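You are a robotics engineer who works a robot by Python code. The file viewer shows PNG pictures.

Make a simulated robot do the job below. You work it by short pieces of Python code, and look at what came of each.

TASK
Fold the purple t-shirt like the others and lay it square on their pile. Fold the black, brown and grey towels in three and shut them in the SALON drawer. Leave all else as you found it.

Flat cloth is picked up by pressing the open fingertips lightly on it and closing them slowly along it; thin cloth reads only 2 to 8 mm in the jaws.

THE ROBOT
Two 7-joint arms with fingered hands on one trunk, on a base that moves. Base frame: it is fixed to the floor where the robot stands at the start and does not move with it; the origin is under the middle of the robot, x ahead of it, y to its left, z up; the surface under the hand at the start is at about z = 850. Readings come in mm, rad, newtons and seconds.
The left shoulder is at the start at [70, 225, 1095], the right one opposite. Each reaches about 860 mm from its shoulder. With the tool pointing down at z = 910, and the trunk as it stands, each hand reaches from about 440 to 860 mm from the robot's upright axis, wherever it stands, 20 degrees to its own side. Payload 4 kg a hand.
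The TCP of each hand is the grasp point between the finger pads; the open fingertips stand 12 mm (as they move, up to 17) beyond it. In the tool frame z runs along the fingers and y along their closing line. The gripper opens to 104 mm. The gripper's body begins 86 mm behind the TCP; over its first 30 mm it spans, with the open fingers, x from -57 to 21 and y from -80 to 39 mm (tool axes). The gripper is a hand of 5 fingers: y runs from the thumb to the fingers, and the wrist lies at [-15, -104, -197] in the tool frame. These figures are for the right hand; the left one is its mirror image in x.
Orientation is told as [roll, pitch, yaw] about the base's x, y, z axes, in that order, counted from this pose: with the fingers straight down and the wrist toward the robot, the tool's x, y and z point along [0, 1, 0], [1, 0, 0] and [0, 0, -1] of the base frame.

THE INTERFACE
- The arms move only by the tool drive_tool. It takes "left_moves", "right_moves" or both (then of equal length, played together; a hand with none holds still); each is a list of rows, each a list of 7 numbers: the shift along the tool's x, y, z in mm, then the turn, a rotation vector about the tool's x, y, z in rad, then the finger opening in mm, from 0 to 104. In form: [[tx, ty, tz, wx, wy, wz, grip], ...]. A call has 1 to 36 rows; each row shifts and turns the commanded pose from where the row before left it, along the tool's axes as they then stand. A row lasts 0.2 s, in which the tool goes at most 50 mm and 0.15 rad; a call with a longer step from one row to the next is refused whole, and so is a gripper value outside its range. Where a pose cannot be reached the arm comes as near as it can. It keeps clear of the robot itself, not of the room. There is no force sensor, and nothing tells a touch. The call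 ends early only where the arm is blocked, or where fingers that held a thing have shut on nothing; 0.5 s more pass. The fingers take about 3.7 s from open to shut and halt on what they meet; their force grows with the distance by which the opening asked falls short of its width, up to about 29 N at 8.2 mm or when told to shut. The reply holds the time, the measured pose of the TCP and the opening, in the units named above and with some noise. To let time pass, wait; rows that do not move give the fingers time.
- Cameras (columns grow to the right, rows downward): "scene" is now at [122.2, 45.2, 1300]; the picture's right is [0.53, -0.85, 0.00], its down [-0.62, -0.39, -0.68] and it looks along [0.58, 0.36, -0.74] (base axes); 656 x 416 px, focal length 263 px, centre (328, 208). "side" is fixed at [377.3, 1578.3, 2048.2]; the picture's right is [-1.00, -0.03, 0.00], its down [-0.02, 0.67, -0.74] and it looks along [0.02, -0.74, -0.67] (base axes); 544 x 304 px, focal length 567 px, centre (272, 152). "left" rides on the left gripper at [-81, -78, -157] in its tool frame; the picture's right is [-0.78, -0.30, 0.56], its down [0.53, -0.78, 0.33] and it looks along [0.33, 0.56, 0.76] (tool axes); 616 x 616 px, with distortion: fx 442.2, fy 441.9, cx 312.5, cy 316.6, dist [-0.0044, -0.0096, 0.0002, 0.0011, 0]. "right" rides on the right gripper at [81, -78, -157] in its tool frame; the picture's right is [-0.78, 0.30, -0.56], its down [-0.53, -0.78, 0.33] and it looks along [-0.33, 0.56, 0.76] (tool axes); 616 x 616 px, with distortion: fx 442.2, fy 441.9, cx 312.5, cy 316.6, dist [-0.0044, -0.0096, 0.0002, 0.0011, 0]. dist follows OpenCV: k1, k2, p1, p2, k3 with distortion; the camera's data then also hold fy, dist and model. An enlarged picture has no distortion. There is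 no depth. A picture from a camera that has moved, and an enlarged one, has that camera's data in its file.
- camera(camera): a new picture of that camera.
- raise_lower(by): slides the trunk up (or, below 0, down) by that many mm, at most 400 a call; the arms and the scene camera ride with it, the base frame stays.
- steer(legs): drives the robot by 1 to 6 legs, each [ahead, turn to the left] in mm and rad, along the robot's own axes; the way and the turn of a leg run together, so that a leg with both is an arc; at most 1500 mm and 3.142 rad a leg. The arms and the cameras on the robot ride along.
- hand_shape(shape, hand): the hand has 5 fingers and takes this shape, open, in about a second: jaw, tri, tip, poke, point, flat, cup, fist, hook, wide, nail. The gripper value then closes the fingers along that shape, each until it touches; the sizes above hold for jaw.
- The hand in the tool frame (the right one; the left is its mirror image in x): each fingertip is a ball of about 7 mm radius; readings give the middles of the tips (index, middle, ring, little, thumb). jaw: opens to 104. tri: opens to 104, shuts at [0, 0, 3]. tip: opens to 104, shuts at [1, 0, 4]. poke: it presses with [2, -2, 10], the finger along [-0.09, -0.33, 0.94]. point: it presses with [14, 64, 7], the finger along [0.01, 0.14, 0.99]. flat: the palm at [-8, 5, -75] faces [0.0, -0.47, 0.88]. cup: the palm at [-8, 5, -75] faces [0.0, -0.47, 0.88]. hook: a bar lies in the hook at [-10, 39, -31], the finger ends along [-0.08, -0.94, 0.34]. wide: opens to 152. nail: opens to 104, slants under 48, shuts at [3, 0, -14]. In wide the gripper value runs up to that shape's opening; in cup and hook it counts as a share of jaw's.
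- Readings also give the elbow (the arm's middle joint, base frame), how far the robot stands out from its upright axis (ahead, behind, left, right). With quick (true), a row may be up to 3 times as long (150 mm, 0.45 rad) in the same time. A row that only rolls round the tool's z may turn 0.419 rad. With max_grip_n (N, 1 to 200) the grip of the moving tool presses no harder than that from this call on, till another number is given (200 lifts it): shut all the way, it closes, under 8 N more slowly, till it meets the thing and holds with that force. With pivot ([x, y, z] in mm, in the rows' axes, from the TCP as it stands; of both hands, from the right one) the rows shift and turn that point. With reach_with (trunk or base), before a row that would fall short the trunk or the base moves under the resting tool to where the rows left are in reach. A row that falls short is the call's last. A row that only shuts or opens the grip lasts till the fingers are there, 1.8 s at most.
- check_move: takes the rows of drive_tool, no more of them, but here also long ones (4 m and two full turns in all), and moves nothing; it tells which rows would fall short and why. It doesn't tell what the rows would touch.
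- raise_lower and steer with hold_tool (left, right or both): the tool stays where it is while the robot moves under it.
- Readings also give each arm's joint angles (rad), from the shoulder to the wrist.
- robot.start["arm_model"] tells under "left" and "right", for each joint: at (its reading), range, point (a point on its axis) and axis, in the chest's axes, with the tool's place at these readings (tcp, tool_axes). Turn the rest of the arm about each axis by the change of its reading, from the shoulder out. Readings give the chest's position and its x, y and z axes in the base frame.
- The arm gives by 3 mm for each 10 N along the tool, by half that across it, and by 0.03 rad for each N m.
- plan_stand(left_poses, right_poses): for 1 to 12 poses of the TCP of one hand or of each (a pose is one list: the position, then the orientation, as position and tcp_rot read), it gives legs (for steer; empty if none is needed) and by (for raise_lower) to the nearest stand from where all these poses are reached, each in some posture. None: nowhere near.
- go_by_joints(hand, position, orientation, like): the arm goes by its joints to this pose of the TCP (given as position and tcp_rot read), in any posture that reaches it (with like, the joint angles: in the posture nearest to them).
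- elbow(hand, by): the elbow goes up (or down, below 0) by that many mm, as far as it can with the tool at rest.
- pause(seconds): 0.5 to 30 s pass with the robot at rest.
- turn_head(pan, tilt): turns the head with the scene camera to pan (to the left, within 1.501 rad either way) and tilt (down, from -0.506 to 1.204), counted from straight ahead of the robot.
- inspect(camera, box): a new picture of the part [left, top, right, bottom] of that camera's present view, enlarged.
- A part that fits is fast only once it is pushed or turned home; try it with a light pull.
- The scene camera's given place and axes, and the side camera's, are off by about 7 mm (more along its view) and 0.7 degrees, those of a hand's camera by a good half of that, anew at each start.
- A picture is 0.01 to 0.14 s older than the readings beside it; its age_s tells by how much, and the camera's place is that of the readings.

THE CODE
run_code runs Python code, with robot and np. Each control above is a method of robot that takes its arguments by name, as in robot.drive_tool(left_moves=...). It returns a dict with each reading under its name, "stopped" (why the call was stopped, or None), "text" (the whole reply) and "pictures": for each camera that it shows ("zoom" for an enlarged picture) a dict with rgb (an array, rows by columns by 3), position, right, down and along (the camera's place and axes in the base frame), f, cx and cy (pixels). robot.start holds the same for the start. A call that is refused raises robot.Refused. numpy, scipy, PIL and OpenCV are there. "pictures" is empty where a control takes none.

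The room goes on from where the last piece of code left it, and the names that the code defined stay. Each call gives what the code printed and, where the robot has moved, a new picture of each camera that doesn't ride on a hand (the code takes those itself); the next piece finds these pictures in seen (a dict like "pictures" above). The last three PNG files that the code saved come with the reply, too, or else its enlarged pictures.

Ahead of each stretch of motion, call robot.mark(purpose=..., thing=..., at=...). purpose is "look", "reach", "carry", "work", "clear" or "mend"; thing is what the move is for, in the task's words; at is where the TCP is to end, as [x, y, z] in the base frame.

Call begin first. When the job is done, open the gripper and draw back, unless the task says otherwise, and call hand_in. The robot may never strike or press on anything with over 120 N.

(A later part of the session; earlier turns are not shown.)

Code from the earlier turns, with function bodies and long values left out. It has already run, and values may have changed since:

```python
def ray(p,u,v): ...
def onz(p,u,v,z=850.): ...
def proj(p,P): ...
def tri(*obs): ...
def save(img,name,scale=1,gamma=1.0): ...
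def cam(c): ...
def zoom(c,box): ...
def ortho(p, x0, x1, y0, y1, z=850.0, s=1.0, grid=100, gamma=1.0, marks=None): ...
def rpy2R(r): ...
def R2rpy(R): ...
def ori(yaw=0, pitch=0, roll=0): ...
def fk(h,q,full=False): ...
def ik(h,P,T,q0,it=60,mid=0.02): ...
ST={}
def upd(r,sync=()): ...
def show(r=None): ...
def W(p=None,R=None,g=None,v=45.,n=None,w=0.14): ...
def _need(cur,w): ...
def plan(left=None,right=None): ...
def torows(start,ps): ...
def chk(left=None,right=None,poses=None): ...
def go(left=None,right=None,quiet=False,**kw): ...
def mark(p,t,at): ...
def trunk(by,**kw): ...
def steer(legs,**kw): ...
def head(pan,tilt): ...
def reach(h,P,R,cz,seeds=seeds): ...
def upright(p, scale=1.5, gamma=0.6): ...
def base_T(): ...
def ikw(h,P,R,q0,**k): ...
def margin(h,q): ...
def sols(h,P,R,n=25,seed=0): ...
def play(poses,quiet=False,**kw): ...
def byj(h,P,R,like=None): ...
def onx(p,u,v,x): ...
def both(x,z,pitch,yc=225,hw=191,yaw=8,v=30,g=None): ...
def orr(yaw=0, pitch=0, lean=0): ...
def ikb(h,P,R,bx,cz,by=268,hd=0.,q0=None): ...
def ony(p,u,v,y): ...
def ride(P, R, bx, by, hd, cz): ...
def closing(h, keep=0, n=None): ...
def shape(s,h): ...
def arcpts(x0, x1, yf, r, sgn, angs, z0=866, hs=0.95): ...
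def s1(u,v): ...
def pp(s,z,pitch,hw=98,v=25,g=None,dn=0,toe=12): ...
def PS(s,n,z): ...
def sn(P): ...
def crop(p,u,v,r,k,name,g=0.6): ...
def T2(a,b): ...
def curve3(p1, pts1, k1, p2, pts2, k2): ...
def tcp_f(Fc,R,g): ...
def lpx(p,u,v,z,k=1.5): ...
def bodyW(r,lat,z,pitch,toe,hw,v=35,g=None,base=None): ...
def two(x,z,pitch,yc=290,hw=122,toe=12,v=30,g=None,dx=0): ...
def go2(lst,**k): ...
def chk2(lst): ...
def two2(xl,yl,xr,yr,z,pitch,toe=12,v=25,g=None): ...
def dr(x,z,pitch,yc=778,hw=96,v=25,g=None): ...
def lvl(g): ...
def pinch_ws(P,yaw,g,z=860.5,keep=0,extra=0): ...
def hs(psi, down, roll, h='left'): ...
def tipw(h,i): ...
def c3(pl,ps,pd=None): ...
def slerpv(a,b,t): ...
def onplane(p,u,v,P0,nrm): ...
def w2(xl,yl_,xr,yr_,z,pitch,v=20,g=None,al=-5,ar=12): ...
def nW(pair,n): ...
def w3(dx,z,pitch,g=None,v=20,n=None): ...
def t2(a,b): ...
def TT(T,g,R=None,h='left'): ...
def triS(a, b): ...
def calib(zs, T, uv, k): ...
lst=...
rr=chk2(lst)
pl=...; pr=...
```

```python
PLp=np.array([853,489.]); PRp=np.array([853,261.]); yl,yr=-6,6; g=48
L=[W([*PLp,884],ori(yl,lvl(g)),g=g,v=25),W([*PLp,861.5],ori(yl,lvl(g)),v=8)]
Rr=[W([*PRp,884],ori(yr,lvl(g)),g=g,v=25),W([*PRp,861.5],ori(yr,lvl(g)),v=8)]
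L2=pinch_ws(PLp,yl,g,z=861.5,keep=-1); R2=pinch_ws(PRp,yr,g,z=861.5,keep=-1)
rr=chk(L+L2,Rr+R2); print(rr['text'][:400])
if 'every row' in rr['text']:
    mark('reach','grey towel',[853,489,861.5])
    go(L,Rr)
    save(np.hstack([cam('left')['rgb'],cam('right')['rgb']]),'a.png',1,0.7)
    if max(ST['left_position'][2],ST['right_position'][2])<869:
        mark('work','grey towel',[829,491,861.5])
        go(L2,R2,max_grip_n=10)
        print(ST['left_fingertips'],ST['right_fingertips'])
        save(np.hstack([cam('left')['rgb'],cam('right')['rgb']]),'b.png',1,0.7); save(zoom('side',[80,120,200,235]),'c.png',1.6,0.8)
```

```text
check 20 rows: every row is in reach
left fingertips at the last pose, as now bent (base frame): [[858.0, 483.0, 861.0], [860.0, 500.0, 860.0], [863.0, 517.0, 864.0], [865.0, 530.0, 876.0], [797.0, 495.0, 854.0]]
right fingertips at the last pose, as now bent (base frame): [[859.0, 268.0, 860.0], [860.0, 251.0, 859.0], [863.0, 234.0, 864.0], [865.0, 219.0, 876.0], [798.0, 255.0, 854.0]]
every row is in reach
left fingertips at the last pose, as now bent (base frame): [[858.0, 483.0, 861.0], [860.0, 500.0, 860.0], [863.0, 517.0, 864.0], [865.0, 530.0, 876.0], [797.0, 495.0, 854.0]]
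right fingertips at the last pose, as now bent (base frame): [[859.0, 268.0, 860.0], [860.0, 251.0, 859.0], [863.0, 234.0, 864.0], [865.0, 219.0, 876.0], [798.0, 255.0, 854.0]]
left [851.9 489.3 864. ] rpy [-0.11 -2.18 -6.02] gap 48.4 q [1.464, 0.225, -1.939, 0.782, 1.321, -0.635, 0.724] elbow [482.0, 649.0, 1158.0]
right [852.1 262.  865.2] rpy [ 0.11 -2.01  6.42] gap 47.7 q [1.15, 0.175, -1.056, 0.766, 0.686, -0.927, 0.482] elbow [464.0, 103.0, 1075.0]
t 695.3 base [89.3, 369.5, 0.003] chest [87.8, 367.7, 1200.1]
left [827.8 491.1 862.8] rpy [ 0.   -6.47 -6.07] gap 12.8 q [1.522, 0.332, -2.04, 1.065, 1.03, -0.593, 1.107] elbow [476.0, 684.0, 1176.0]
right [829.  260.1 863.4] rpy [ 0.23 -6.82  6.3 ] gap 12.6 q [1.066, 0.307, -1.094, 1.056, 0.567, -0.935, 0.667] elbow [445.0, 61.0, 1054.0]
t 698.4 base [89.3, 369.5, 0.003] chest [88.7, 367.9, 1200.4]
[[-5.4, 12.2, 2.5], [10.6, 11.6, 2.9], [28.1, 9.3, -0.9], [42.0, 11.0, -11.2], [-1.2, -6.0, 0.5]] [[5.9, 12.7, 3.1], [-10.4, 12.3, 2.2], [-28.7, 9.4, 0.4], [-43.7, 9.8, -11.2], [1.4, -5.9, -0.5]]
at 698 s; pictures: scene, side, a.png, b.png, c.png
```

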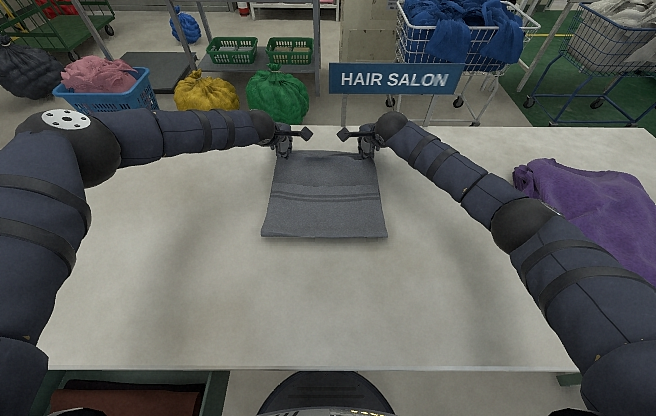

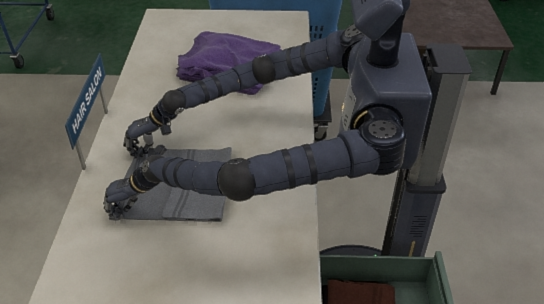

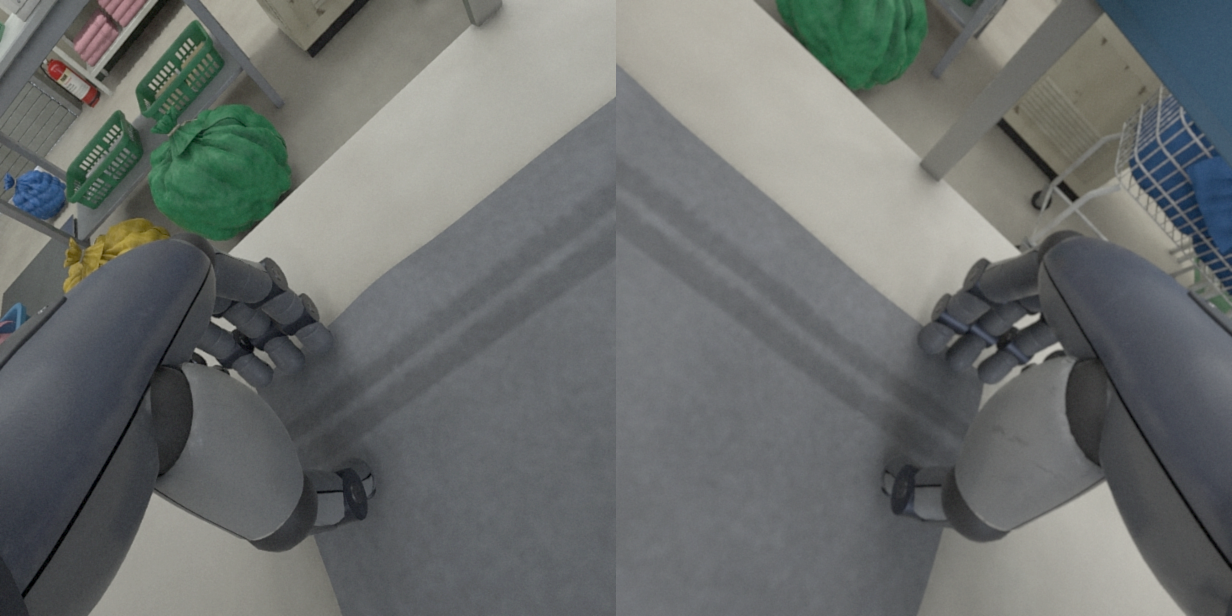

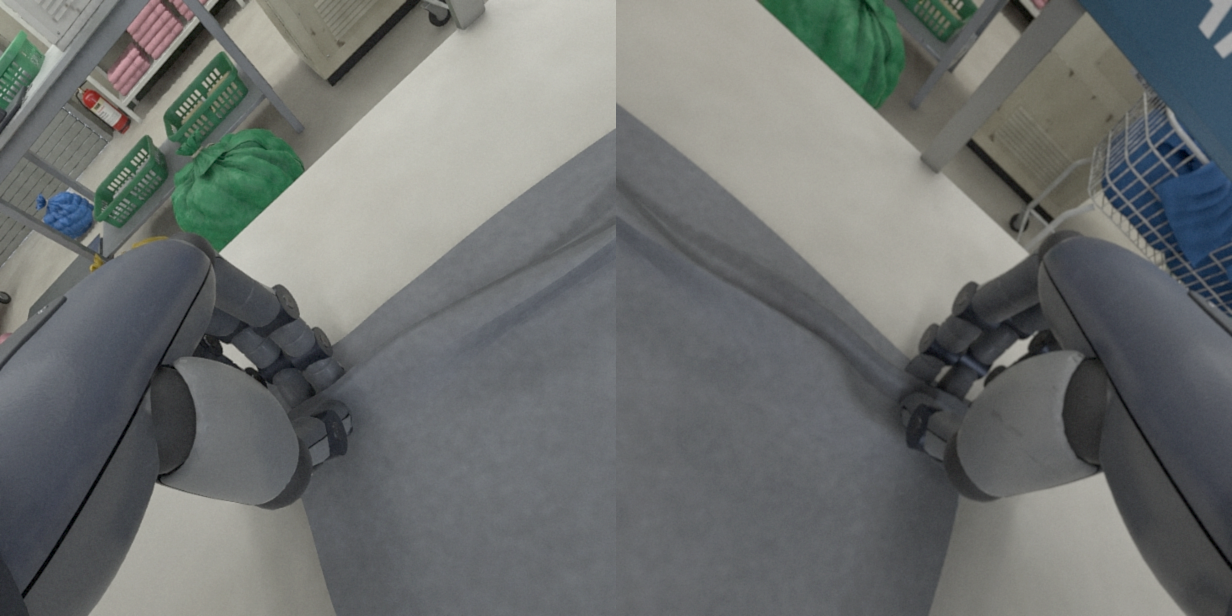

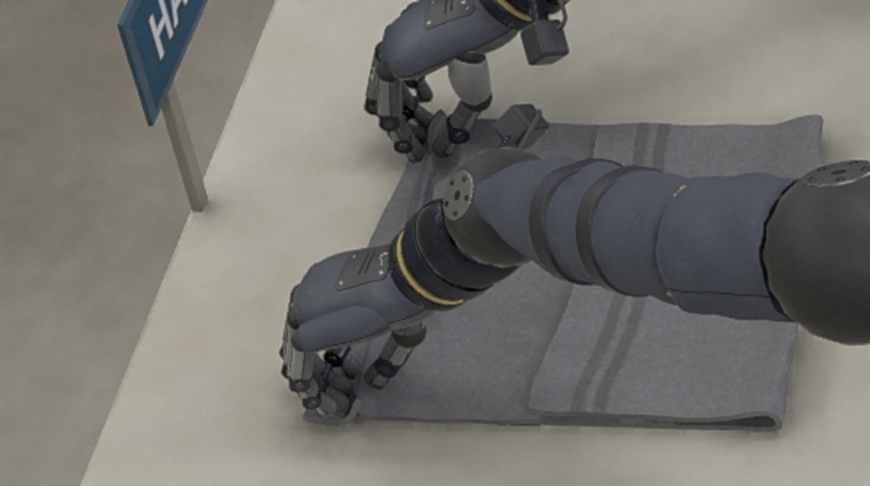

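```python
def w4(x,z,pitch=7,v=20,g=None): return W([x,491,z],ori(-6,pitch),v=v,g=g),W([x,259,z],ori(6,pitch),v=v,g=g)
lst=[w4(827,880,v=8),w4(809,922,v=16),w4(776,955),w4(719,968,v=22),w4(660,950),w4(624,917,v=16),w4(611,896,v=12)]
rr=chk2(lst); print(rr['text'][:100])
if 'every row' in rr['text']:
    mark('work','grey towel',[611,491,896])
    r=go2(lst)
    print(ST['left_fingertips'],ST['right_fingertips'])
    p=cam('scene'); save(ortho(p,450,850,130,630,865,1.8,50,0.8),'a.png',1,1); save(zoom('side',[130,120,280,240]),'b.png',1.8,0.8); save(np.hstack([cam('left')['rgb'],cam('right')['rgb']]),'c.png',1,0.7)
```

```text
check 23 rows: every row is in reach
left fingertips at the last pose, as now bent (base frame): [[622.0, 484.0, 895.0], [624.0, 501.0, 895.0], [622.0, 519.0, 897.0], [624.0, 532.0, 910.0], [604.0, 491.0, 895.0]]
right fingertips at the last pose, as now bent (base frame): [[622.0, 266.0, 894.0], [625.0, 249.0, 894.0], [622.0, 231.0, 896.0], [624.0, 216.0, 908.0], [604.0, 260.0, 895.0]]
every row is in reach
left fingertips at the last pose, as now bent (base frame): [[622.0, 484.0, 89
left [610.3 491.  896.4] rpy [ 0.11 -6.7  -6.07] gap 9.9 q [1.663, 0.696, -2.093, 2.093, 0.538, -1.086, 1.707] elbow [423.0, 792.0, 1214.0]
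right [610.9 258.4 895.1] rpy [ 0.   -6.88  6.19] gap 11.8 q [0.834, 0.686, -1.127, 2.084, 0.372, -1.41, 1.098] elbow [364.0, -52.0, 1027.0]
t 704.0 base [89.3, 369.5, 0.003] chest [89.9, 367.8, 1200.0]
[[-6.0, 10.7, 3.1], [11.2, 11.1, 2.6], [28.3, 7.2, -0.3], [42.1, 8.5, -11.6], [-1.7, -6.7, 1.2]] [[5.9, 10.4, 1.9], [-11.7, 11.0, 3.5], [-27.8, 8.1, 0.4], [-43.4, 9.0, -11.8], [1.6, -5.7, 0.3]]
at 704 s; pictures: scene, side, a.png, b.png, c.png
```

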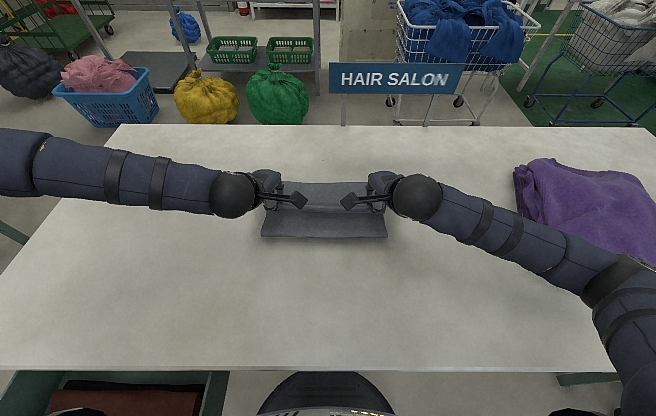

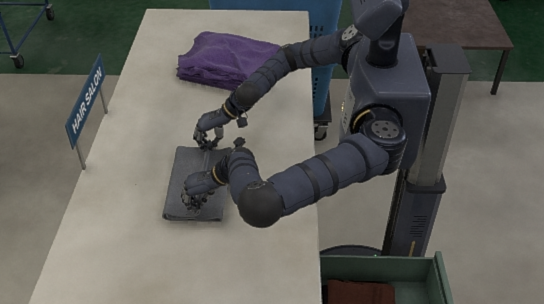

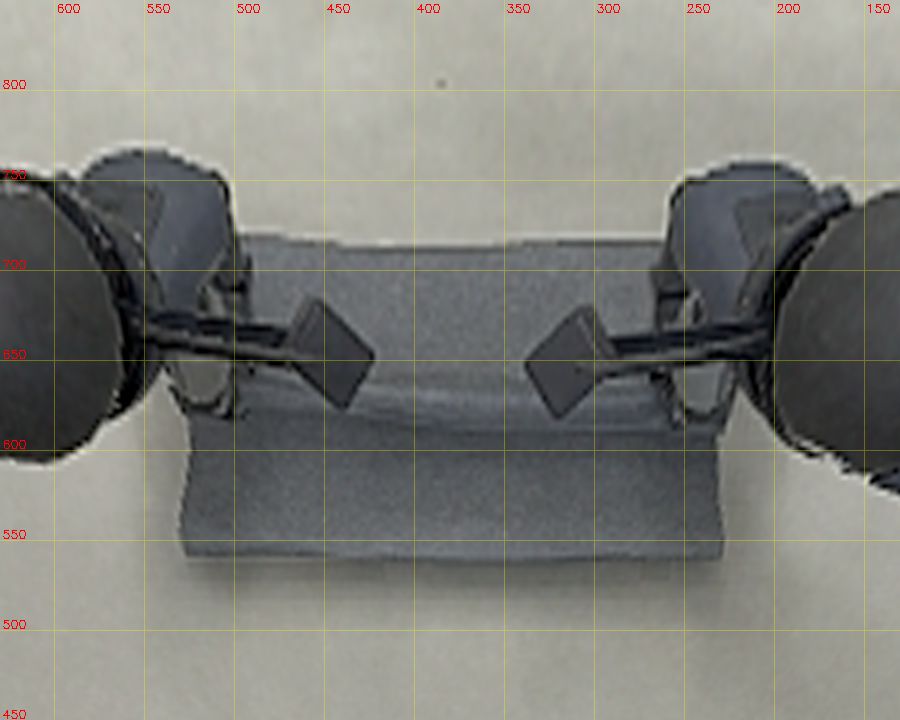

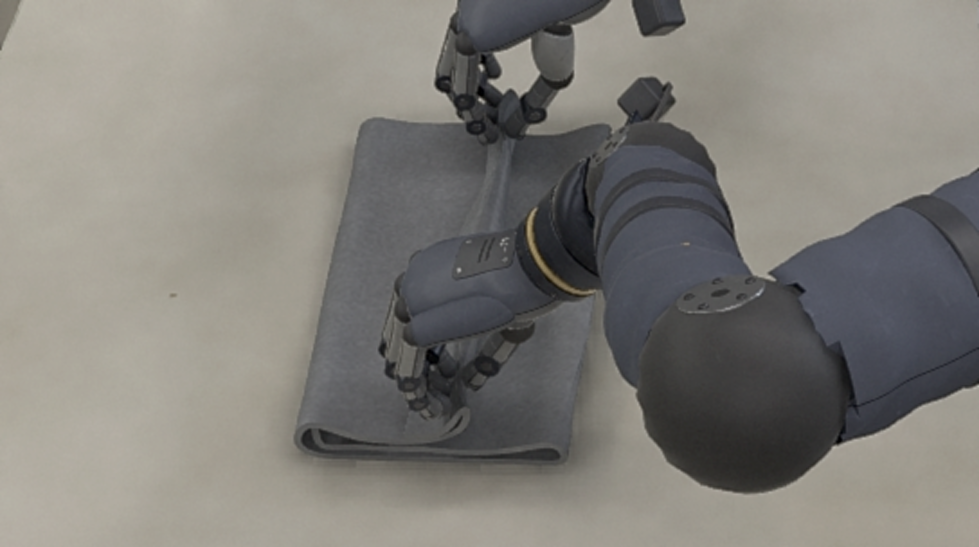

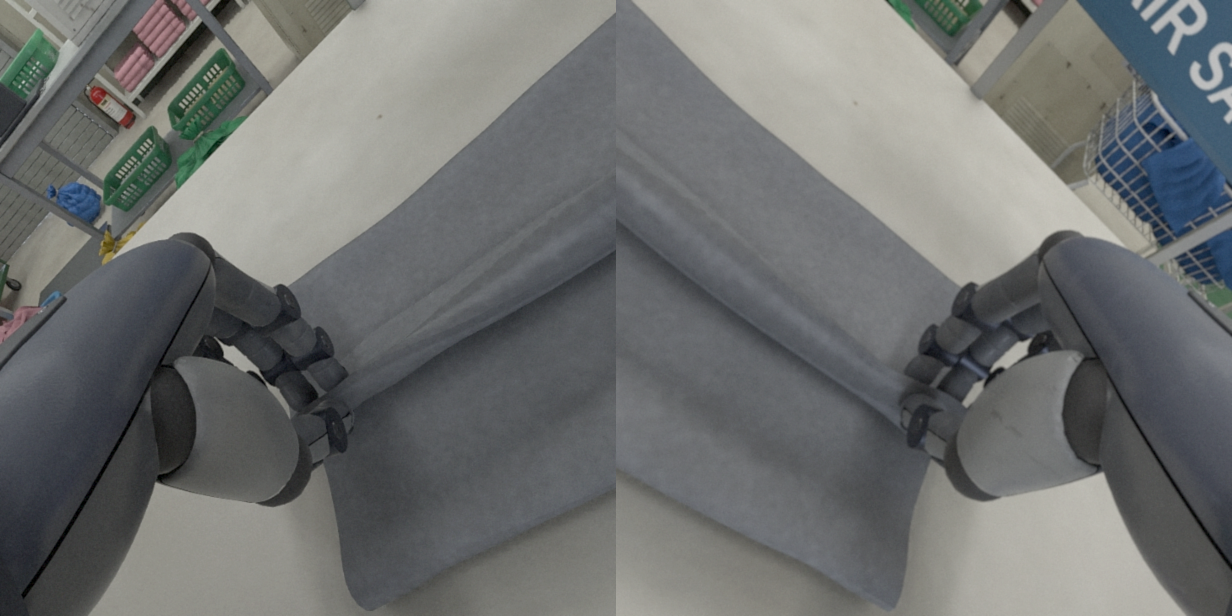

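```python
lst=[nW(w4(605,896,g=26),4),w4(599,925,5,v=15,g=34),w2(635,486,635,266,950,0,v=22,g=42,al=-7,ar=7),w2(682,481,682,271,935,-5,v=22,g=42,al=-9,ar=9)]
rr=chk2(lst); print(rr['text'][:100])
if 'every row' in rr['text']:
    mark('clear','grey towel',[682,481,935])
    r=go2(lst)
    p=cam('scene'); save(ortho(p,450,850,130,630,865,1.8,50,0.8),'a.png',1,1); save(zoom('side',[130,120,280,240]),'b.png',1.8,0.8); pl=cam('left'); pr=cam('right'); save(np.hstack([pl['rgb'],pr['rgb']]),'c.png',1.2,0.7)
```

```text
check 12 rows: every row is in reach
left fingertips at the last pose, as now bent (base frame): [[691.0, 474.0, 931.0], [694.0, 491.0, 931.0], [693.0, 508.0, 934.0], [698.0, 521.0, 946.0], [675.0, 480.0, 934.0]]
right fingertips at the last pose, as now bent (base frame): [[691.0, 278.0, 930.0], [694.0, 261.0, 930.0], [694.0, 244.0, 933.0], [698.0, 230.0, 945.0], [675.0, 271.0, 935.0]]
every row is in reach
left fingertips at the last pose, as now bent (base frame): [[691.0, 474.0, 93
left [681.1 481.4 935. ] rpy [-0.11  5.39 -8.88] gap 39.8 q [1.782, 0.564, -2.037, 1.707, 1.161, -0.92, 1.192] elbow [443.0, 755.0, 1250.0]
right [681.2 271.  933.6] rpy [0.29 4.98 9.28] gap 40.9 q [1.045, 0.508, -1.035, 1.7, 0.728, -1.473, 0.805] elbow [422.0, -2.0, 1059.0]
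t 707.6 base [89.3, 369.5, 0.003] chest [89.7, 367.8, 1198.9]
at 708 s; pictures: scene, side, a.png, b.png, c.png
```

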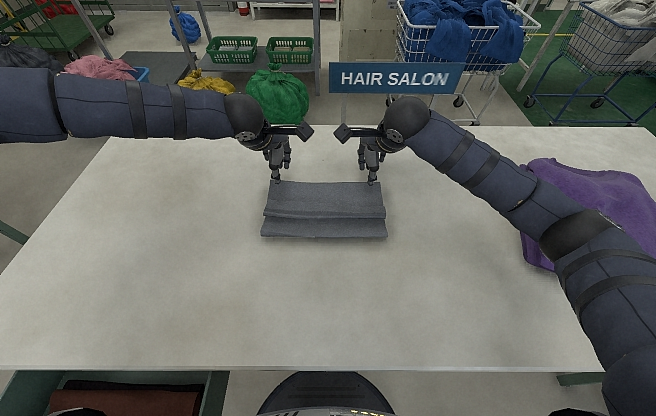

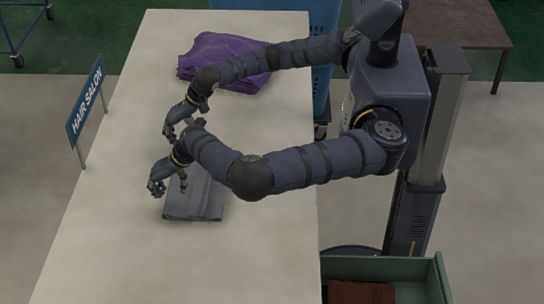

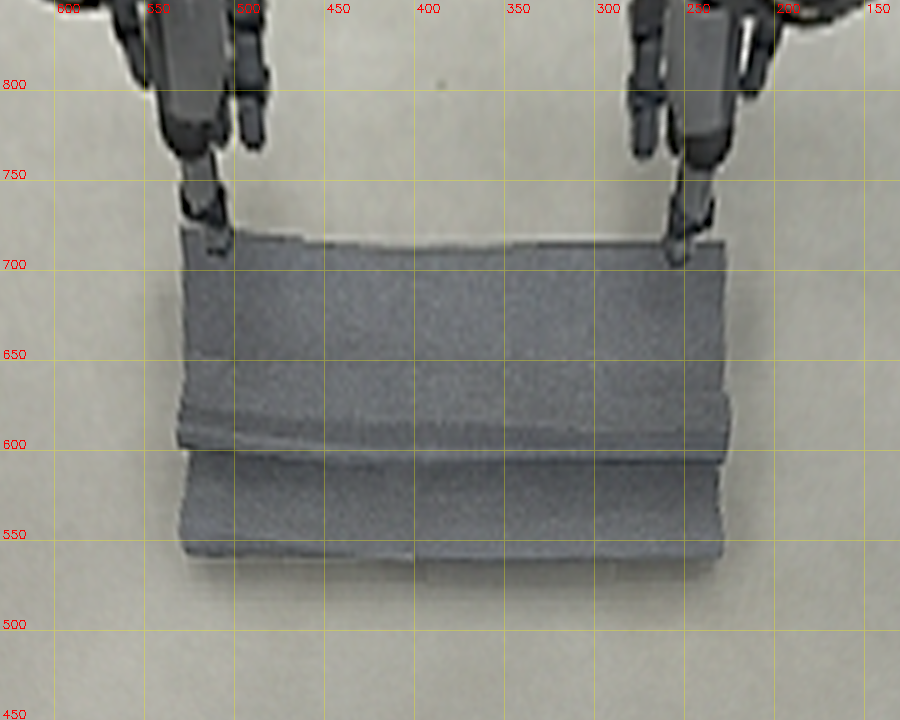

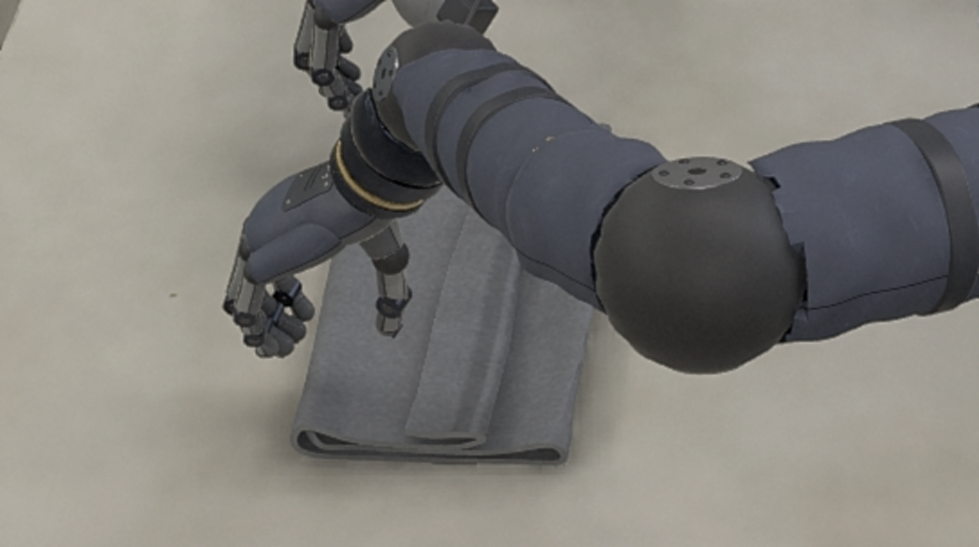

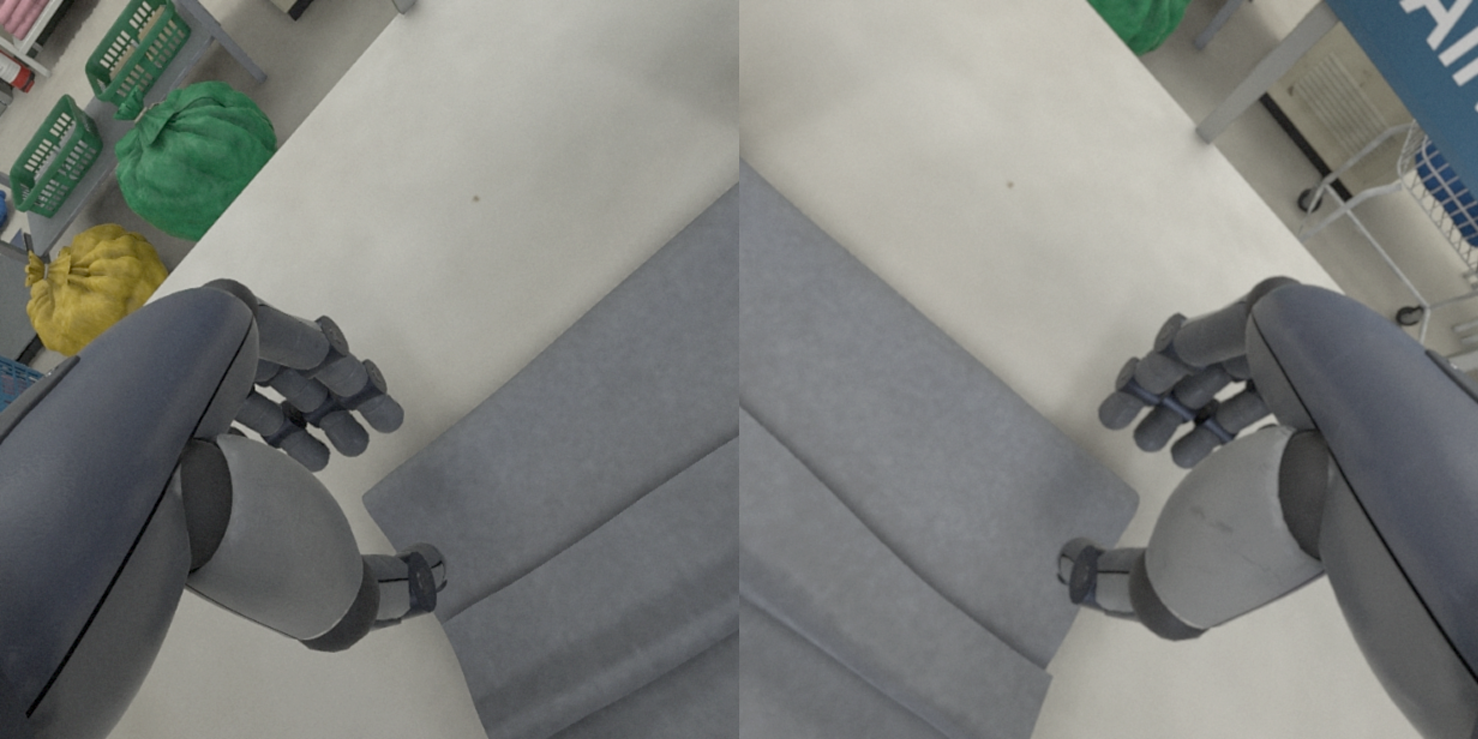

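```python
for q in [(363,497),(450,430),(600,303),(447,622)]: print('L',q,np.round(lpx(pl,q[0]*1.25,q[1]*1.25,866)))
for q in [(1139,495),(1040,412),(900,295),(1050,675)]: print('R',q,onz(pr,(q[0]-739.2)/1.2,q[1]/1.2,866).round())
```

```text
L (363, 497) [715. 526. 866.]
L (450, 430) [712. 468. 866.]
L (600, 303) [712. 378. 866.]
L (447, 622) [642. 519. 866.]
R (1139, 495) [716. 223. 866.]
R (1040, 412) [715. 291. 866.]
R (900, 295) [714. 374. 866.]
R (1050, 675) [624. 220. 866.]
at 708 s; pictures: none, as the robot has not moved
```

```python
def w3(dx,z,pitch,g=None,v=20,n=None):
    return W([701+dx,474.5,z],ori(-10,pitch),g=g,v=v,n=n),W([702+dx,274.5,z],ori(10,pitch),g=g,v=v,n=n)
lst=[w3(0,895,-7,g=46,v=22),w3(0,867,-7,v=9)]
cl=[w3(-17,865,-4,g=0,n=8),(W(n=4),W(n=4))]
up=[w3(-19,885,-2,v=9),w3(-36,925,6,v=15)]
rr=chk2(lst+cl+up); print(rr['text'][:100])
if 'every row' in rr['text']:
    mark('reach','grey towel',[701,474.5,867])
    go2(lst)
    save(np.hstack([cam('left')['rgb'],cam('right')['rgb']]),'a.png',1,0.7)
    mark('work','grey towel',[684,474.5,865])
    go2(cl,max_grip_n=15)
    print(ST['left_fingertips'],ST['right_fingertips'])
    save(np.hstack([cam('left')['rgb'],cam('right')['rgb']]),'b.png',1,0.7); save(zoom('side',[145,175,240,235]),'c.png',1.8,0.8)
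```

```text
check 25 rows: every row is in reach
left fingertips at the last pose, as now bent (base frame): [[691.0, 464.0, 924.0], [694.0, 481.0, 924.0], [698.0, 497.0, 928.0], [700.0, 511.0, 940.0], [637.0, 479.0, 919.0]]
right fingertips at the last pose, as now bent (base frame): [[692.0, 285.0, 923.0], [695.0, 268.0, 923.0], [698.0, 252.0, 927.0], [701.0, 237.0, 939.0], [637.0, 269.0, 918.0]]
every row is in reach
left fingertips at the last pose, as now bent (base frame): [[691.0, 464.0, 92
left [700.4 475.5 867.5] rpy [ 0.11  7.28 -9.91] gap 44.9 q [1.648, 0.473, -2.073, 1.524, 1.141, -0.819, 1.145] elbow [460.0, 728.0, 1213.0]
right [702.1 274.2 867.1] rpy [ 0.11  7.1  10.31] gap 45.1 q [0.991, 0.45, -1.087, 1.51, 0.696, -1.323, 0.733] elbow [421.0, 16.1, 1040.0]
t 709.5 base [89.3, 369.5, 0.003] chest [89.3, 367.8, 1199.2]
left [683.1 474.8 867.1] rpy [  0.11   4.13 -10.03] gap 19.1 q [1.642, 0.518, -2.073, 1.644, 0.979, -0.836, 1.29] elbow [454.0, 742.0, 1211.0]
right [684.1 274.7 868. ] rpy [-0.11  4.3  10.2 ] gap 4.0 q [0.951, 0.494, -1.093, 1.628, 0.632, -1.326, 0.798] elbow [409.0, 3.0, 1033.0]
t 712.4 base [89.3, 369.5, 0.003] chest [88.7, 367.7, 1199.1]
[[-5.9, 17.2, 4.3], [10.7, 18.3, 3.5], [27.8, 11.7, -0.1], [41.7, 13.4, -11.7], [-1.3, -9.5, 1.0]] [[8.5, 6.6, 5.0], [-10.9, 4.9, 5.0], [-26.9, -0.2, 0.5], [-42.9, 2.3, -13.2], [0.8, -16.7, 2.4]]
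at 713 s; pictures: scene, side, a.png, b.png, c.png
```

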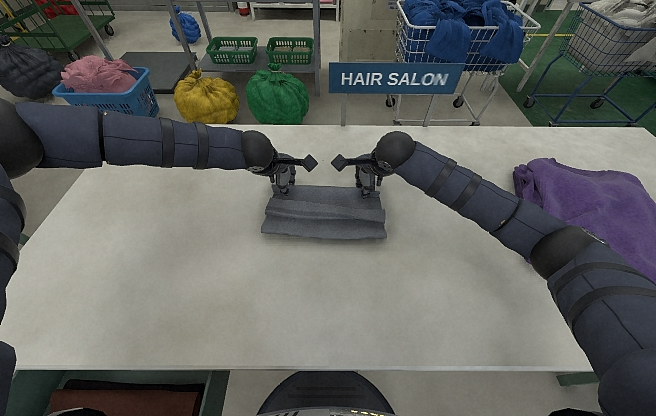

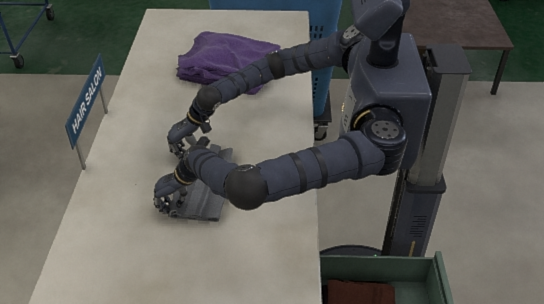

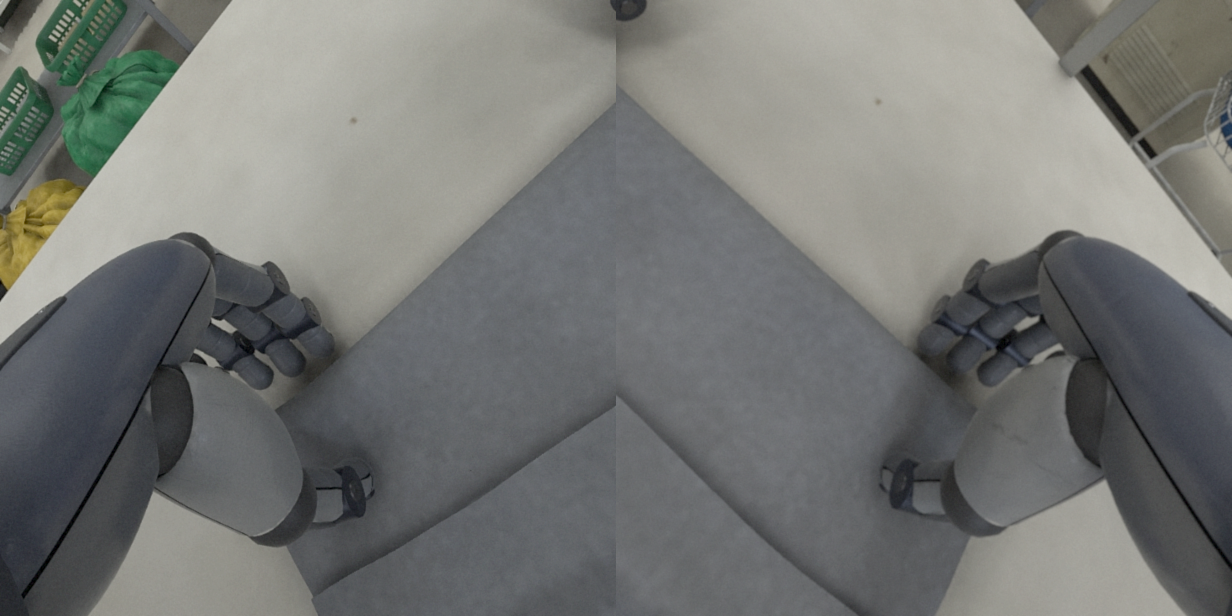

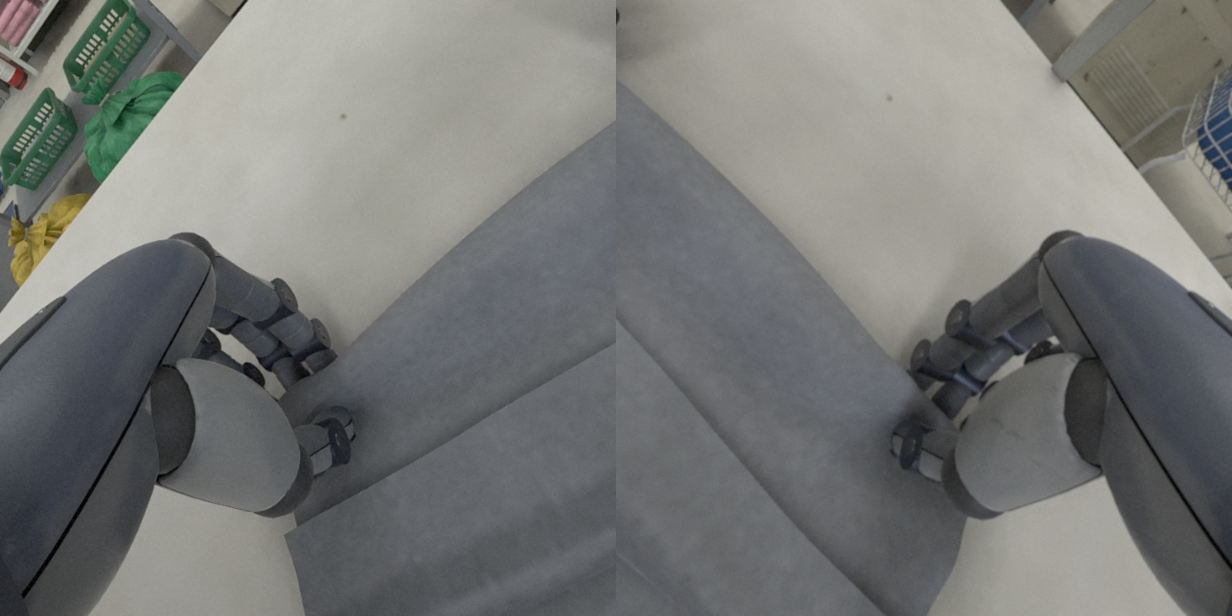

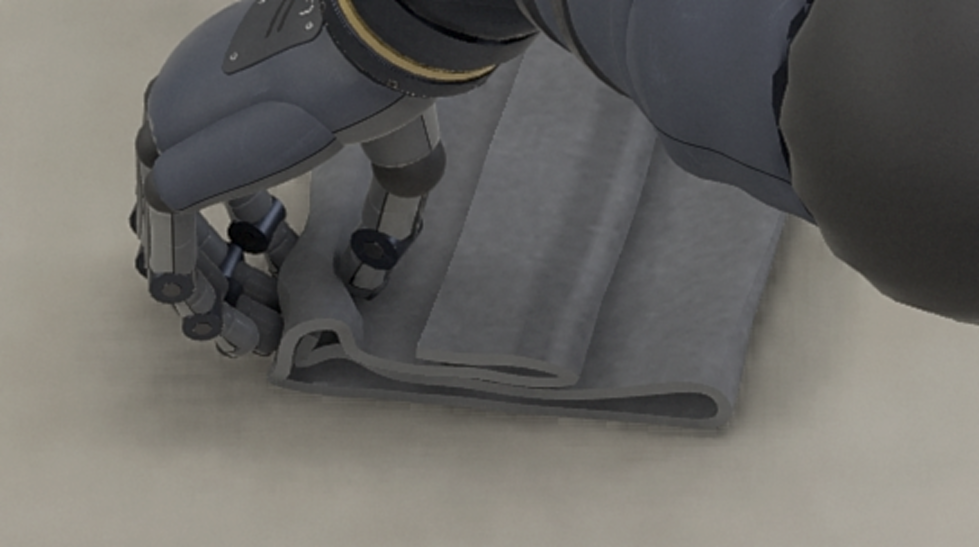

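```python
mark('carry','grey towel',[665,474.5,925])
go2(up)
print(ST['left_fingertips'],ST['right_fingertips'])
save(np.hstack([cam('left')['rgb'],cam('right')['rgb']]),'a.png',1,0.7); save(zoom('side',[145,160,250,235]),'b.png',1.8,0.8)
```

```text
left [664.8 475.2 925.4] rpy [  0.    -5.79 -10.08] gap 11.8 q [1.714, 0.635, -2.037, 1.901, 0.737, -0.941, 1.487] elbow [433.0, 775.0, 1231.0]
right [665.4 274.6 924. ] rpy [ 0.11 -5.61  9.91] gap 0.0 q [0.946, 0.588, -1.073, 1.887, 0.518, -1.363, 0.927] elbow [397.0, -25.0, 1042.0]
t 714.2 base [89.4, 369.5, 0.003] chest [89.6, 367.9, 1200.6]
[[-5.7, 14.8, 4.1], [10.0, 14.4, 4.0], [28.4, 9.1, 0.6], [43.4, 10.0, -12.0], [-2.9, -7.0, 1.1]] [[9.7, 3.7, 4.4], [-12.2, 3.5, 4.6], [-26.7, 0.4, 0.1], [-42.9, 2.3, -13.2], [2.9, -15.9, 3.2]]
at 715 s; pictures: scene, side, a.png, b.png
```

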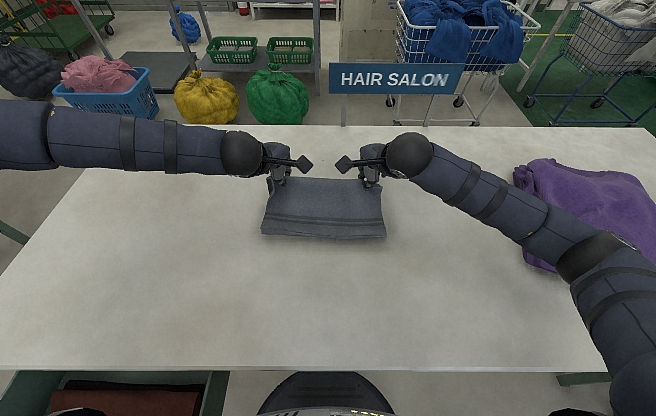

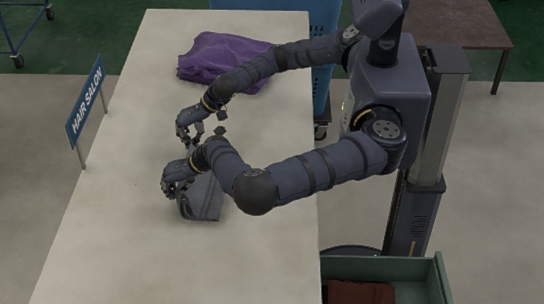

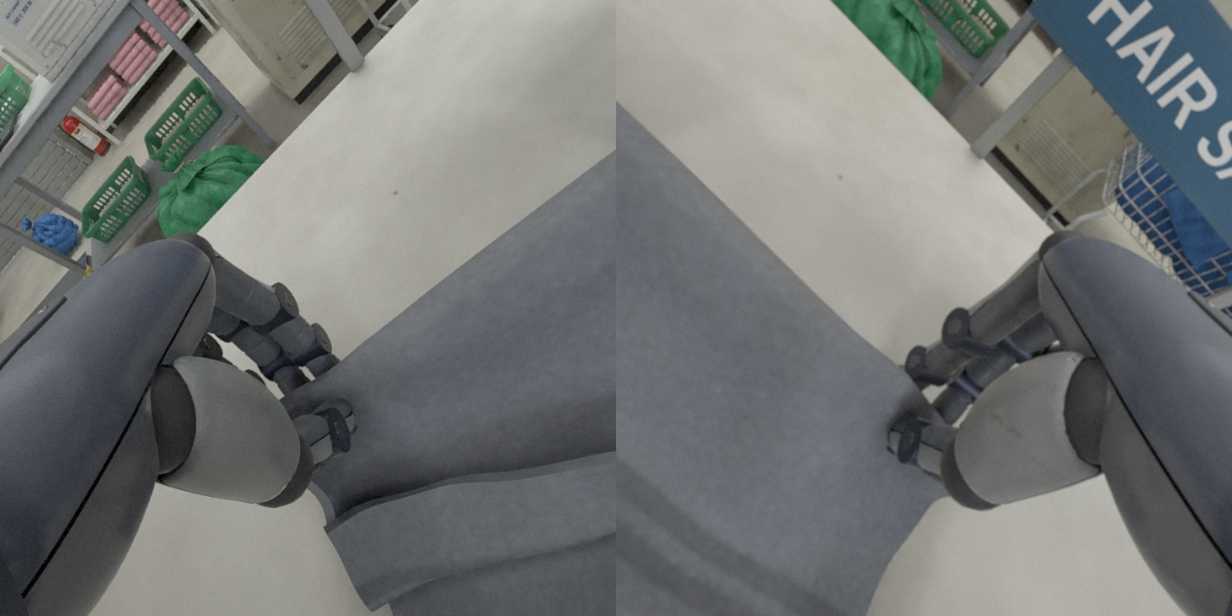

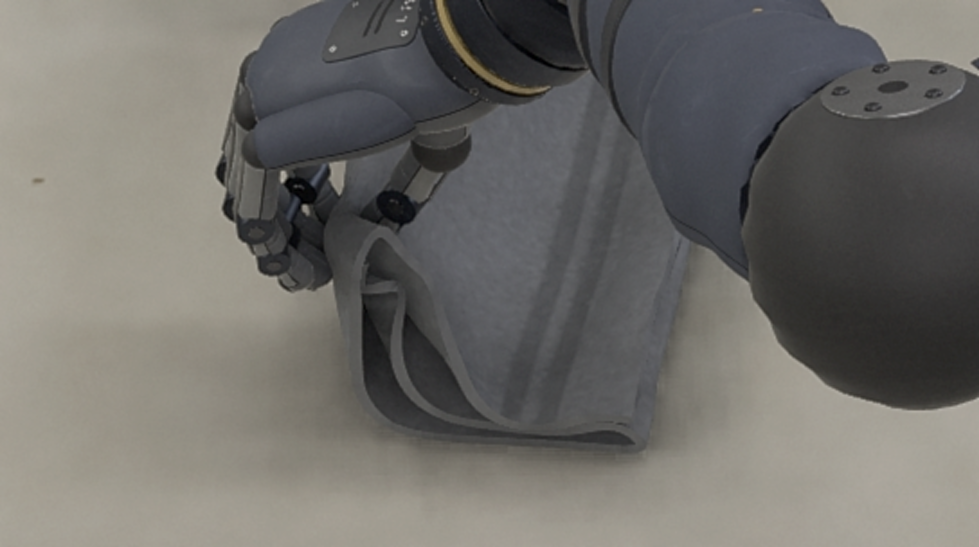

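```python
lst=[w3(-56,985,14,v=18),w3(-68,1035,22,v=18),(W([620,472,1072],ori(-10,28),v=18),W([620,272,1072],ori(10,28),v=18))]
rr=chk2(lst); print(rr['text'][:100])
if 'every row' in rr['text']:
    mark('carry','grey towel',[620,472,1072])
    go2(lst)
    print(ST['left_fingertips'],ST['right_fingertips'])
    save(zoom('scene',[220,100,440,260]),'a.png',1.3,0.7); save(zoom('side',[150,100,290,240]),'c.png',1.8,0.8)
```

```text
check 10 rows: every row is in reach
left fingertips at the last pose, as now bent (base frame): [[633.0, 463.0, 1075.0], [635.0, 480.0, 1075.0], [632.0, 498.0, 1075.0], [630.0, 513.0, 1087.0], [614.0, 470.0, 1068.0]]
right fingertips at the last pose, as now bent (base frame): [[624.0, 283.0, 1069.0], [627.0, 261.0, 1068.0], [625.0, 245.0, 1071.0], [623.0, 229.0, 1084.0], [607.0, 271.0, 1061.0]]
every row is in reach
left fingertips at the last pose, as now bent (base frame): [[633.0, 463.0, 10
left [ 620.1  471.3 1071.9] rpy [  0.17 -27.62 -10.08] gap 10.0 q [1.888, 0.794, -1.925, 2.321, 0.473, -1.23, 1.677] elbow [393.0, 816.0, 1270.0]
right [ 620.3  271.8 1071.4] rpy [ -0.11 -28.02  10.2 ] gap 0.0 q [1.012, 0.693, -0.977, 2.321, 0.33, -1.517, 1.058] elbow [391.0, -55.0, 1070.0]
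t 717.2 base [89.3, 369.5, 0.003] chest [89.8, 367.8, 1200.5]
[[-5.3, 15.2, 4.4], [10.0, 14.4, 4.0], [27.7, 6.9, 1.2], [43.0, 8.4, -12.2], [-2.7, -5.7, 0.0]] [[10.8, 5.8, 5.0], [-12.9, 3.2, 5.4], [-26.7, 0.4, 0.1], [-42.9, 2.3, -13.2], [2.9, -15.9, 3.2]]
at 718 s; pictures: scene, side, a.png, c.png
```

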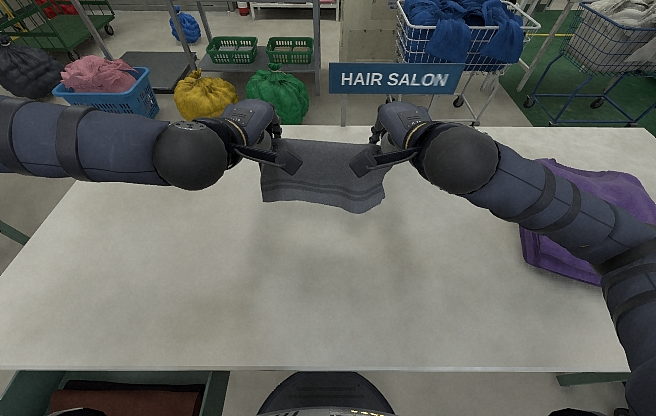

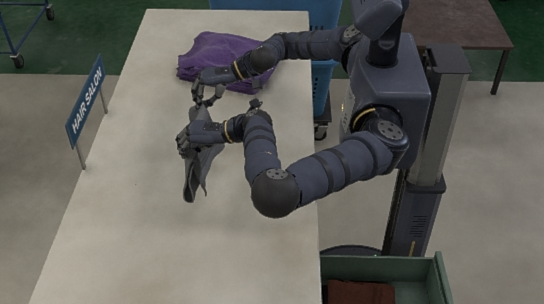

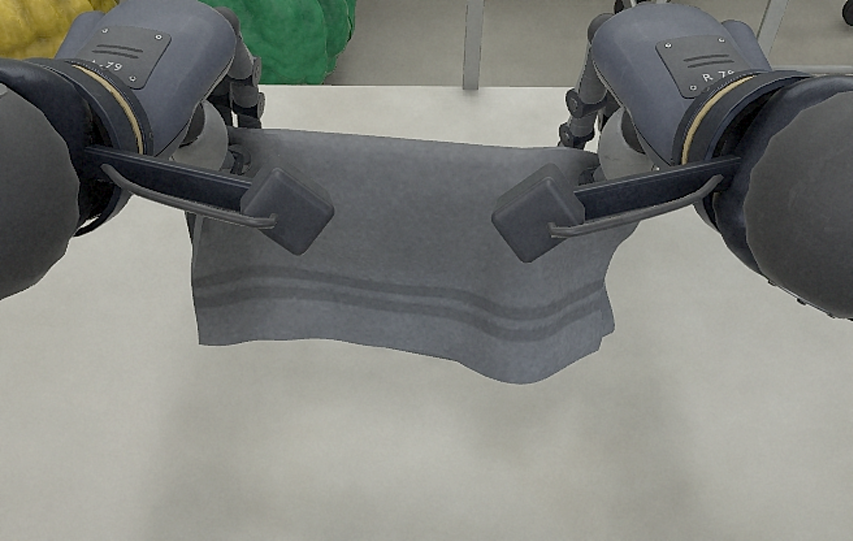

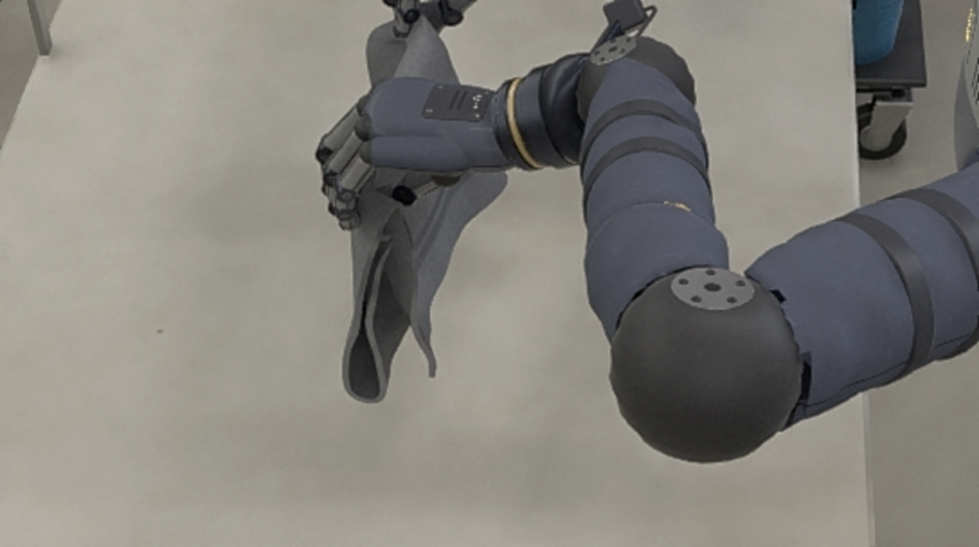

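```python
mark('carry','grey towel',[180,845,1072])
r=steer([[-144,0],[-247,-1.15],[-200,0],[0,1.28]]); print(r['stopped'])
head(0,1.1)
print(ST['left_fingertips'],ST['right_fingertips'])
p=cam('scene'); save(p,'a.png',2,0.6); save(np.hstack([cam('left')['rgb'],cam('right')['rgb']]),'b.png',1,0.7)
k=dict(yc=780,hw=100)
def dq(x,z,pitch,v=25,g=None,yc=779,hw=100,toe=10): return W([x,yc+hw,z],ori(-toe,pitch),v=v,g=g),W([x,yc-hw,z],ori(toe,pitch),v=v,g=g)
lst=[dq(112,1020,22),dq(78,935,12,v=22),dq(88,893,10,v=12),dq(156,830,14,v=18),dq(216,770,18,v=15)]
rr=chk2(lst); print(rr['text'][:300])
```

```text
left [ 178.3  850.1 1071.9] rpy [  0.17 -27.5   -1.89] gap 8.8 q [1.897, 0.791, -1.929, 2.321, 0.478, -1.237, 1.684] elbow [-93.0, 1159.0, 1272.0]
right [ 205.1  652.2 1070.6] rpy [  0.   -28.02  18.11] gap 0.0 q [1.011, 0.693, -0.974, 2.323, 0.33, -1.517, 1.056] elbow [22.0, 298.0, 1069.0]
t 726.4 base [-334.9, 673.9, 0.139] chest [-333.2, 675.2, 1199.7]
None
[[-6.7, 14.0, 5.3], [10.6, 13.5, 3.4], [27.7, 6.9, 1.2], [43.0, 8.4, -12.2], [-2.7, -6.6, 1.4]] [[10.1, 3.9, 3.9], [-12.8, 2.4, 5.2], [-26.7, 0.4, 0.1], [-42.9, 2.3, -13.2], [2.7, -15.9, 2.8]]
check 26 rows: every row is in reach
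left fingertips at the last pose, as now bent (base frame): [[229.0, 870.0, 770.0], [231.0, 887.0, 771.0], [228.0, 905.0, 772.0], [227.0, 921.0, 784.0], [209.0, 877.0, 767.0]]
right fingertips at the last pose, as now bent (base frame): [[219.0, 690.0, 767.0], [221.0, 668.0, 766.0], [220.0, 653.0, 770.0], [221.0, 636.0, 783.0], [201.0, 680.0, 762.0]]
every row is in reach
left fingertips at the last pose, as now bent (base frame): [[229.0, 870.0, 770.0], [231.0, 887.0, 771.0], [228.0, 905.0, 772.0], [227.0, 921.0, 784.0], [209.0, 877.0, 767.0]]
right fingertips at the last pose, as now bent (base frame): [[219.0, 690.0, 767.0], [221.0, 668.0, 76
at 728 s; pictures: scene, side, a.png, b.png
```

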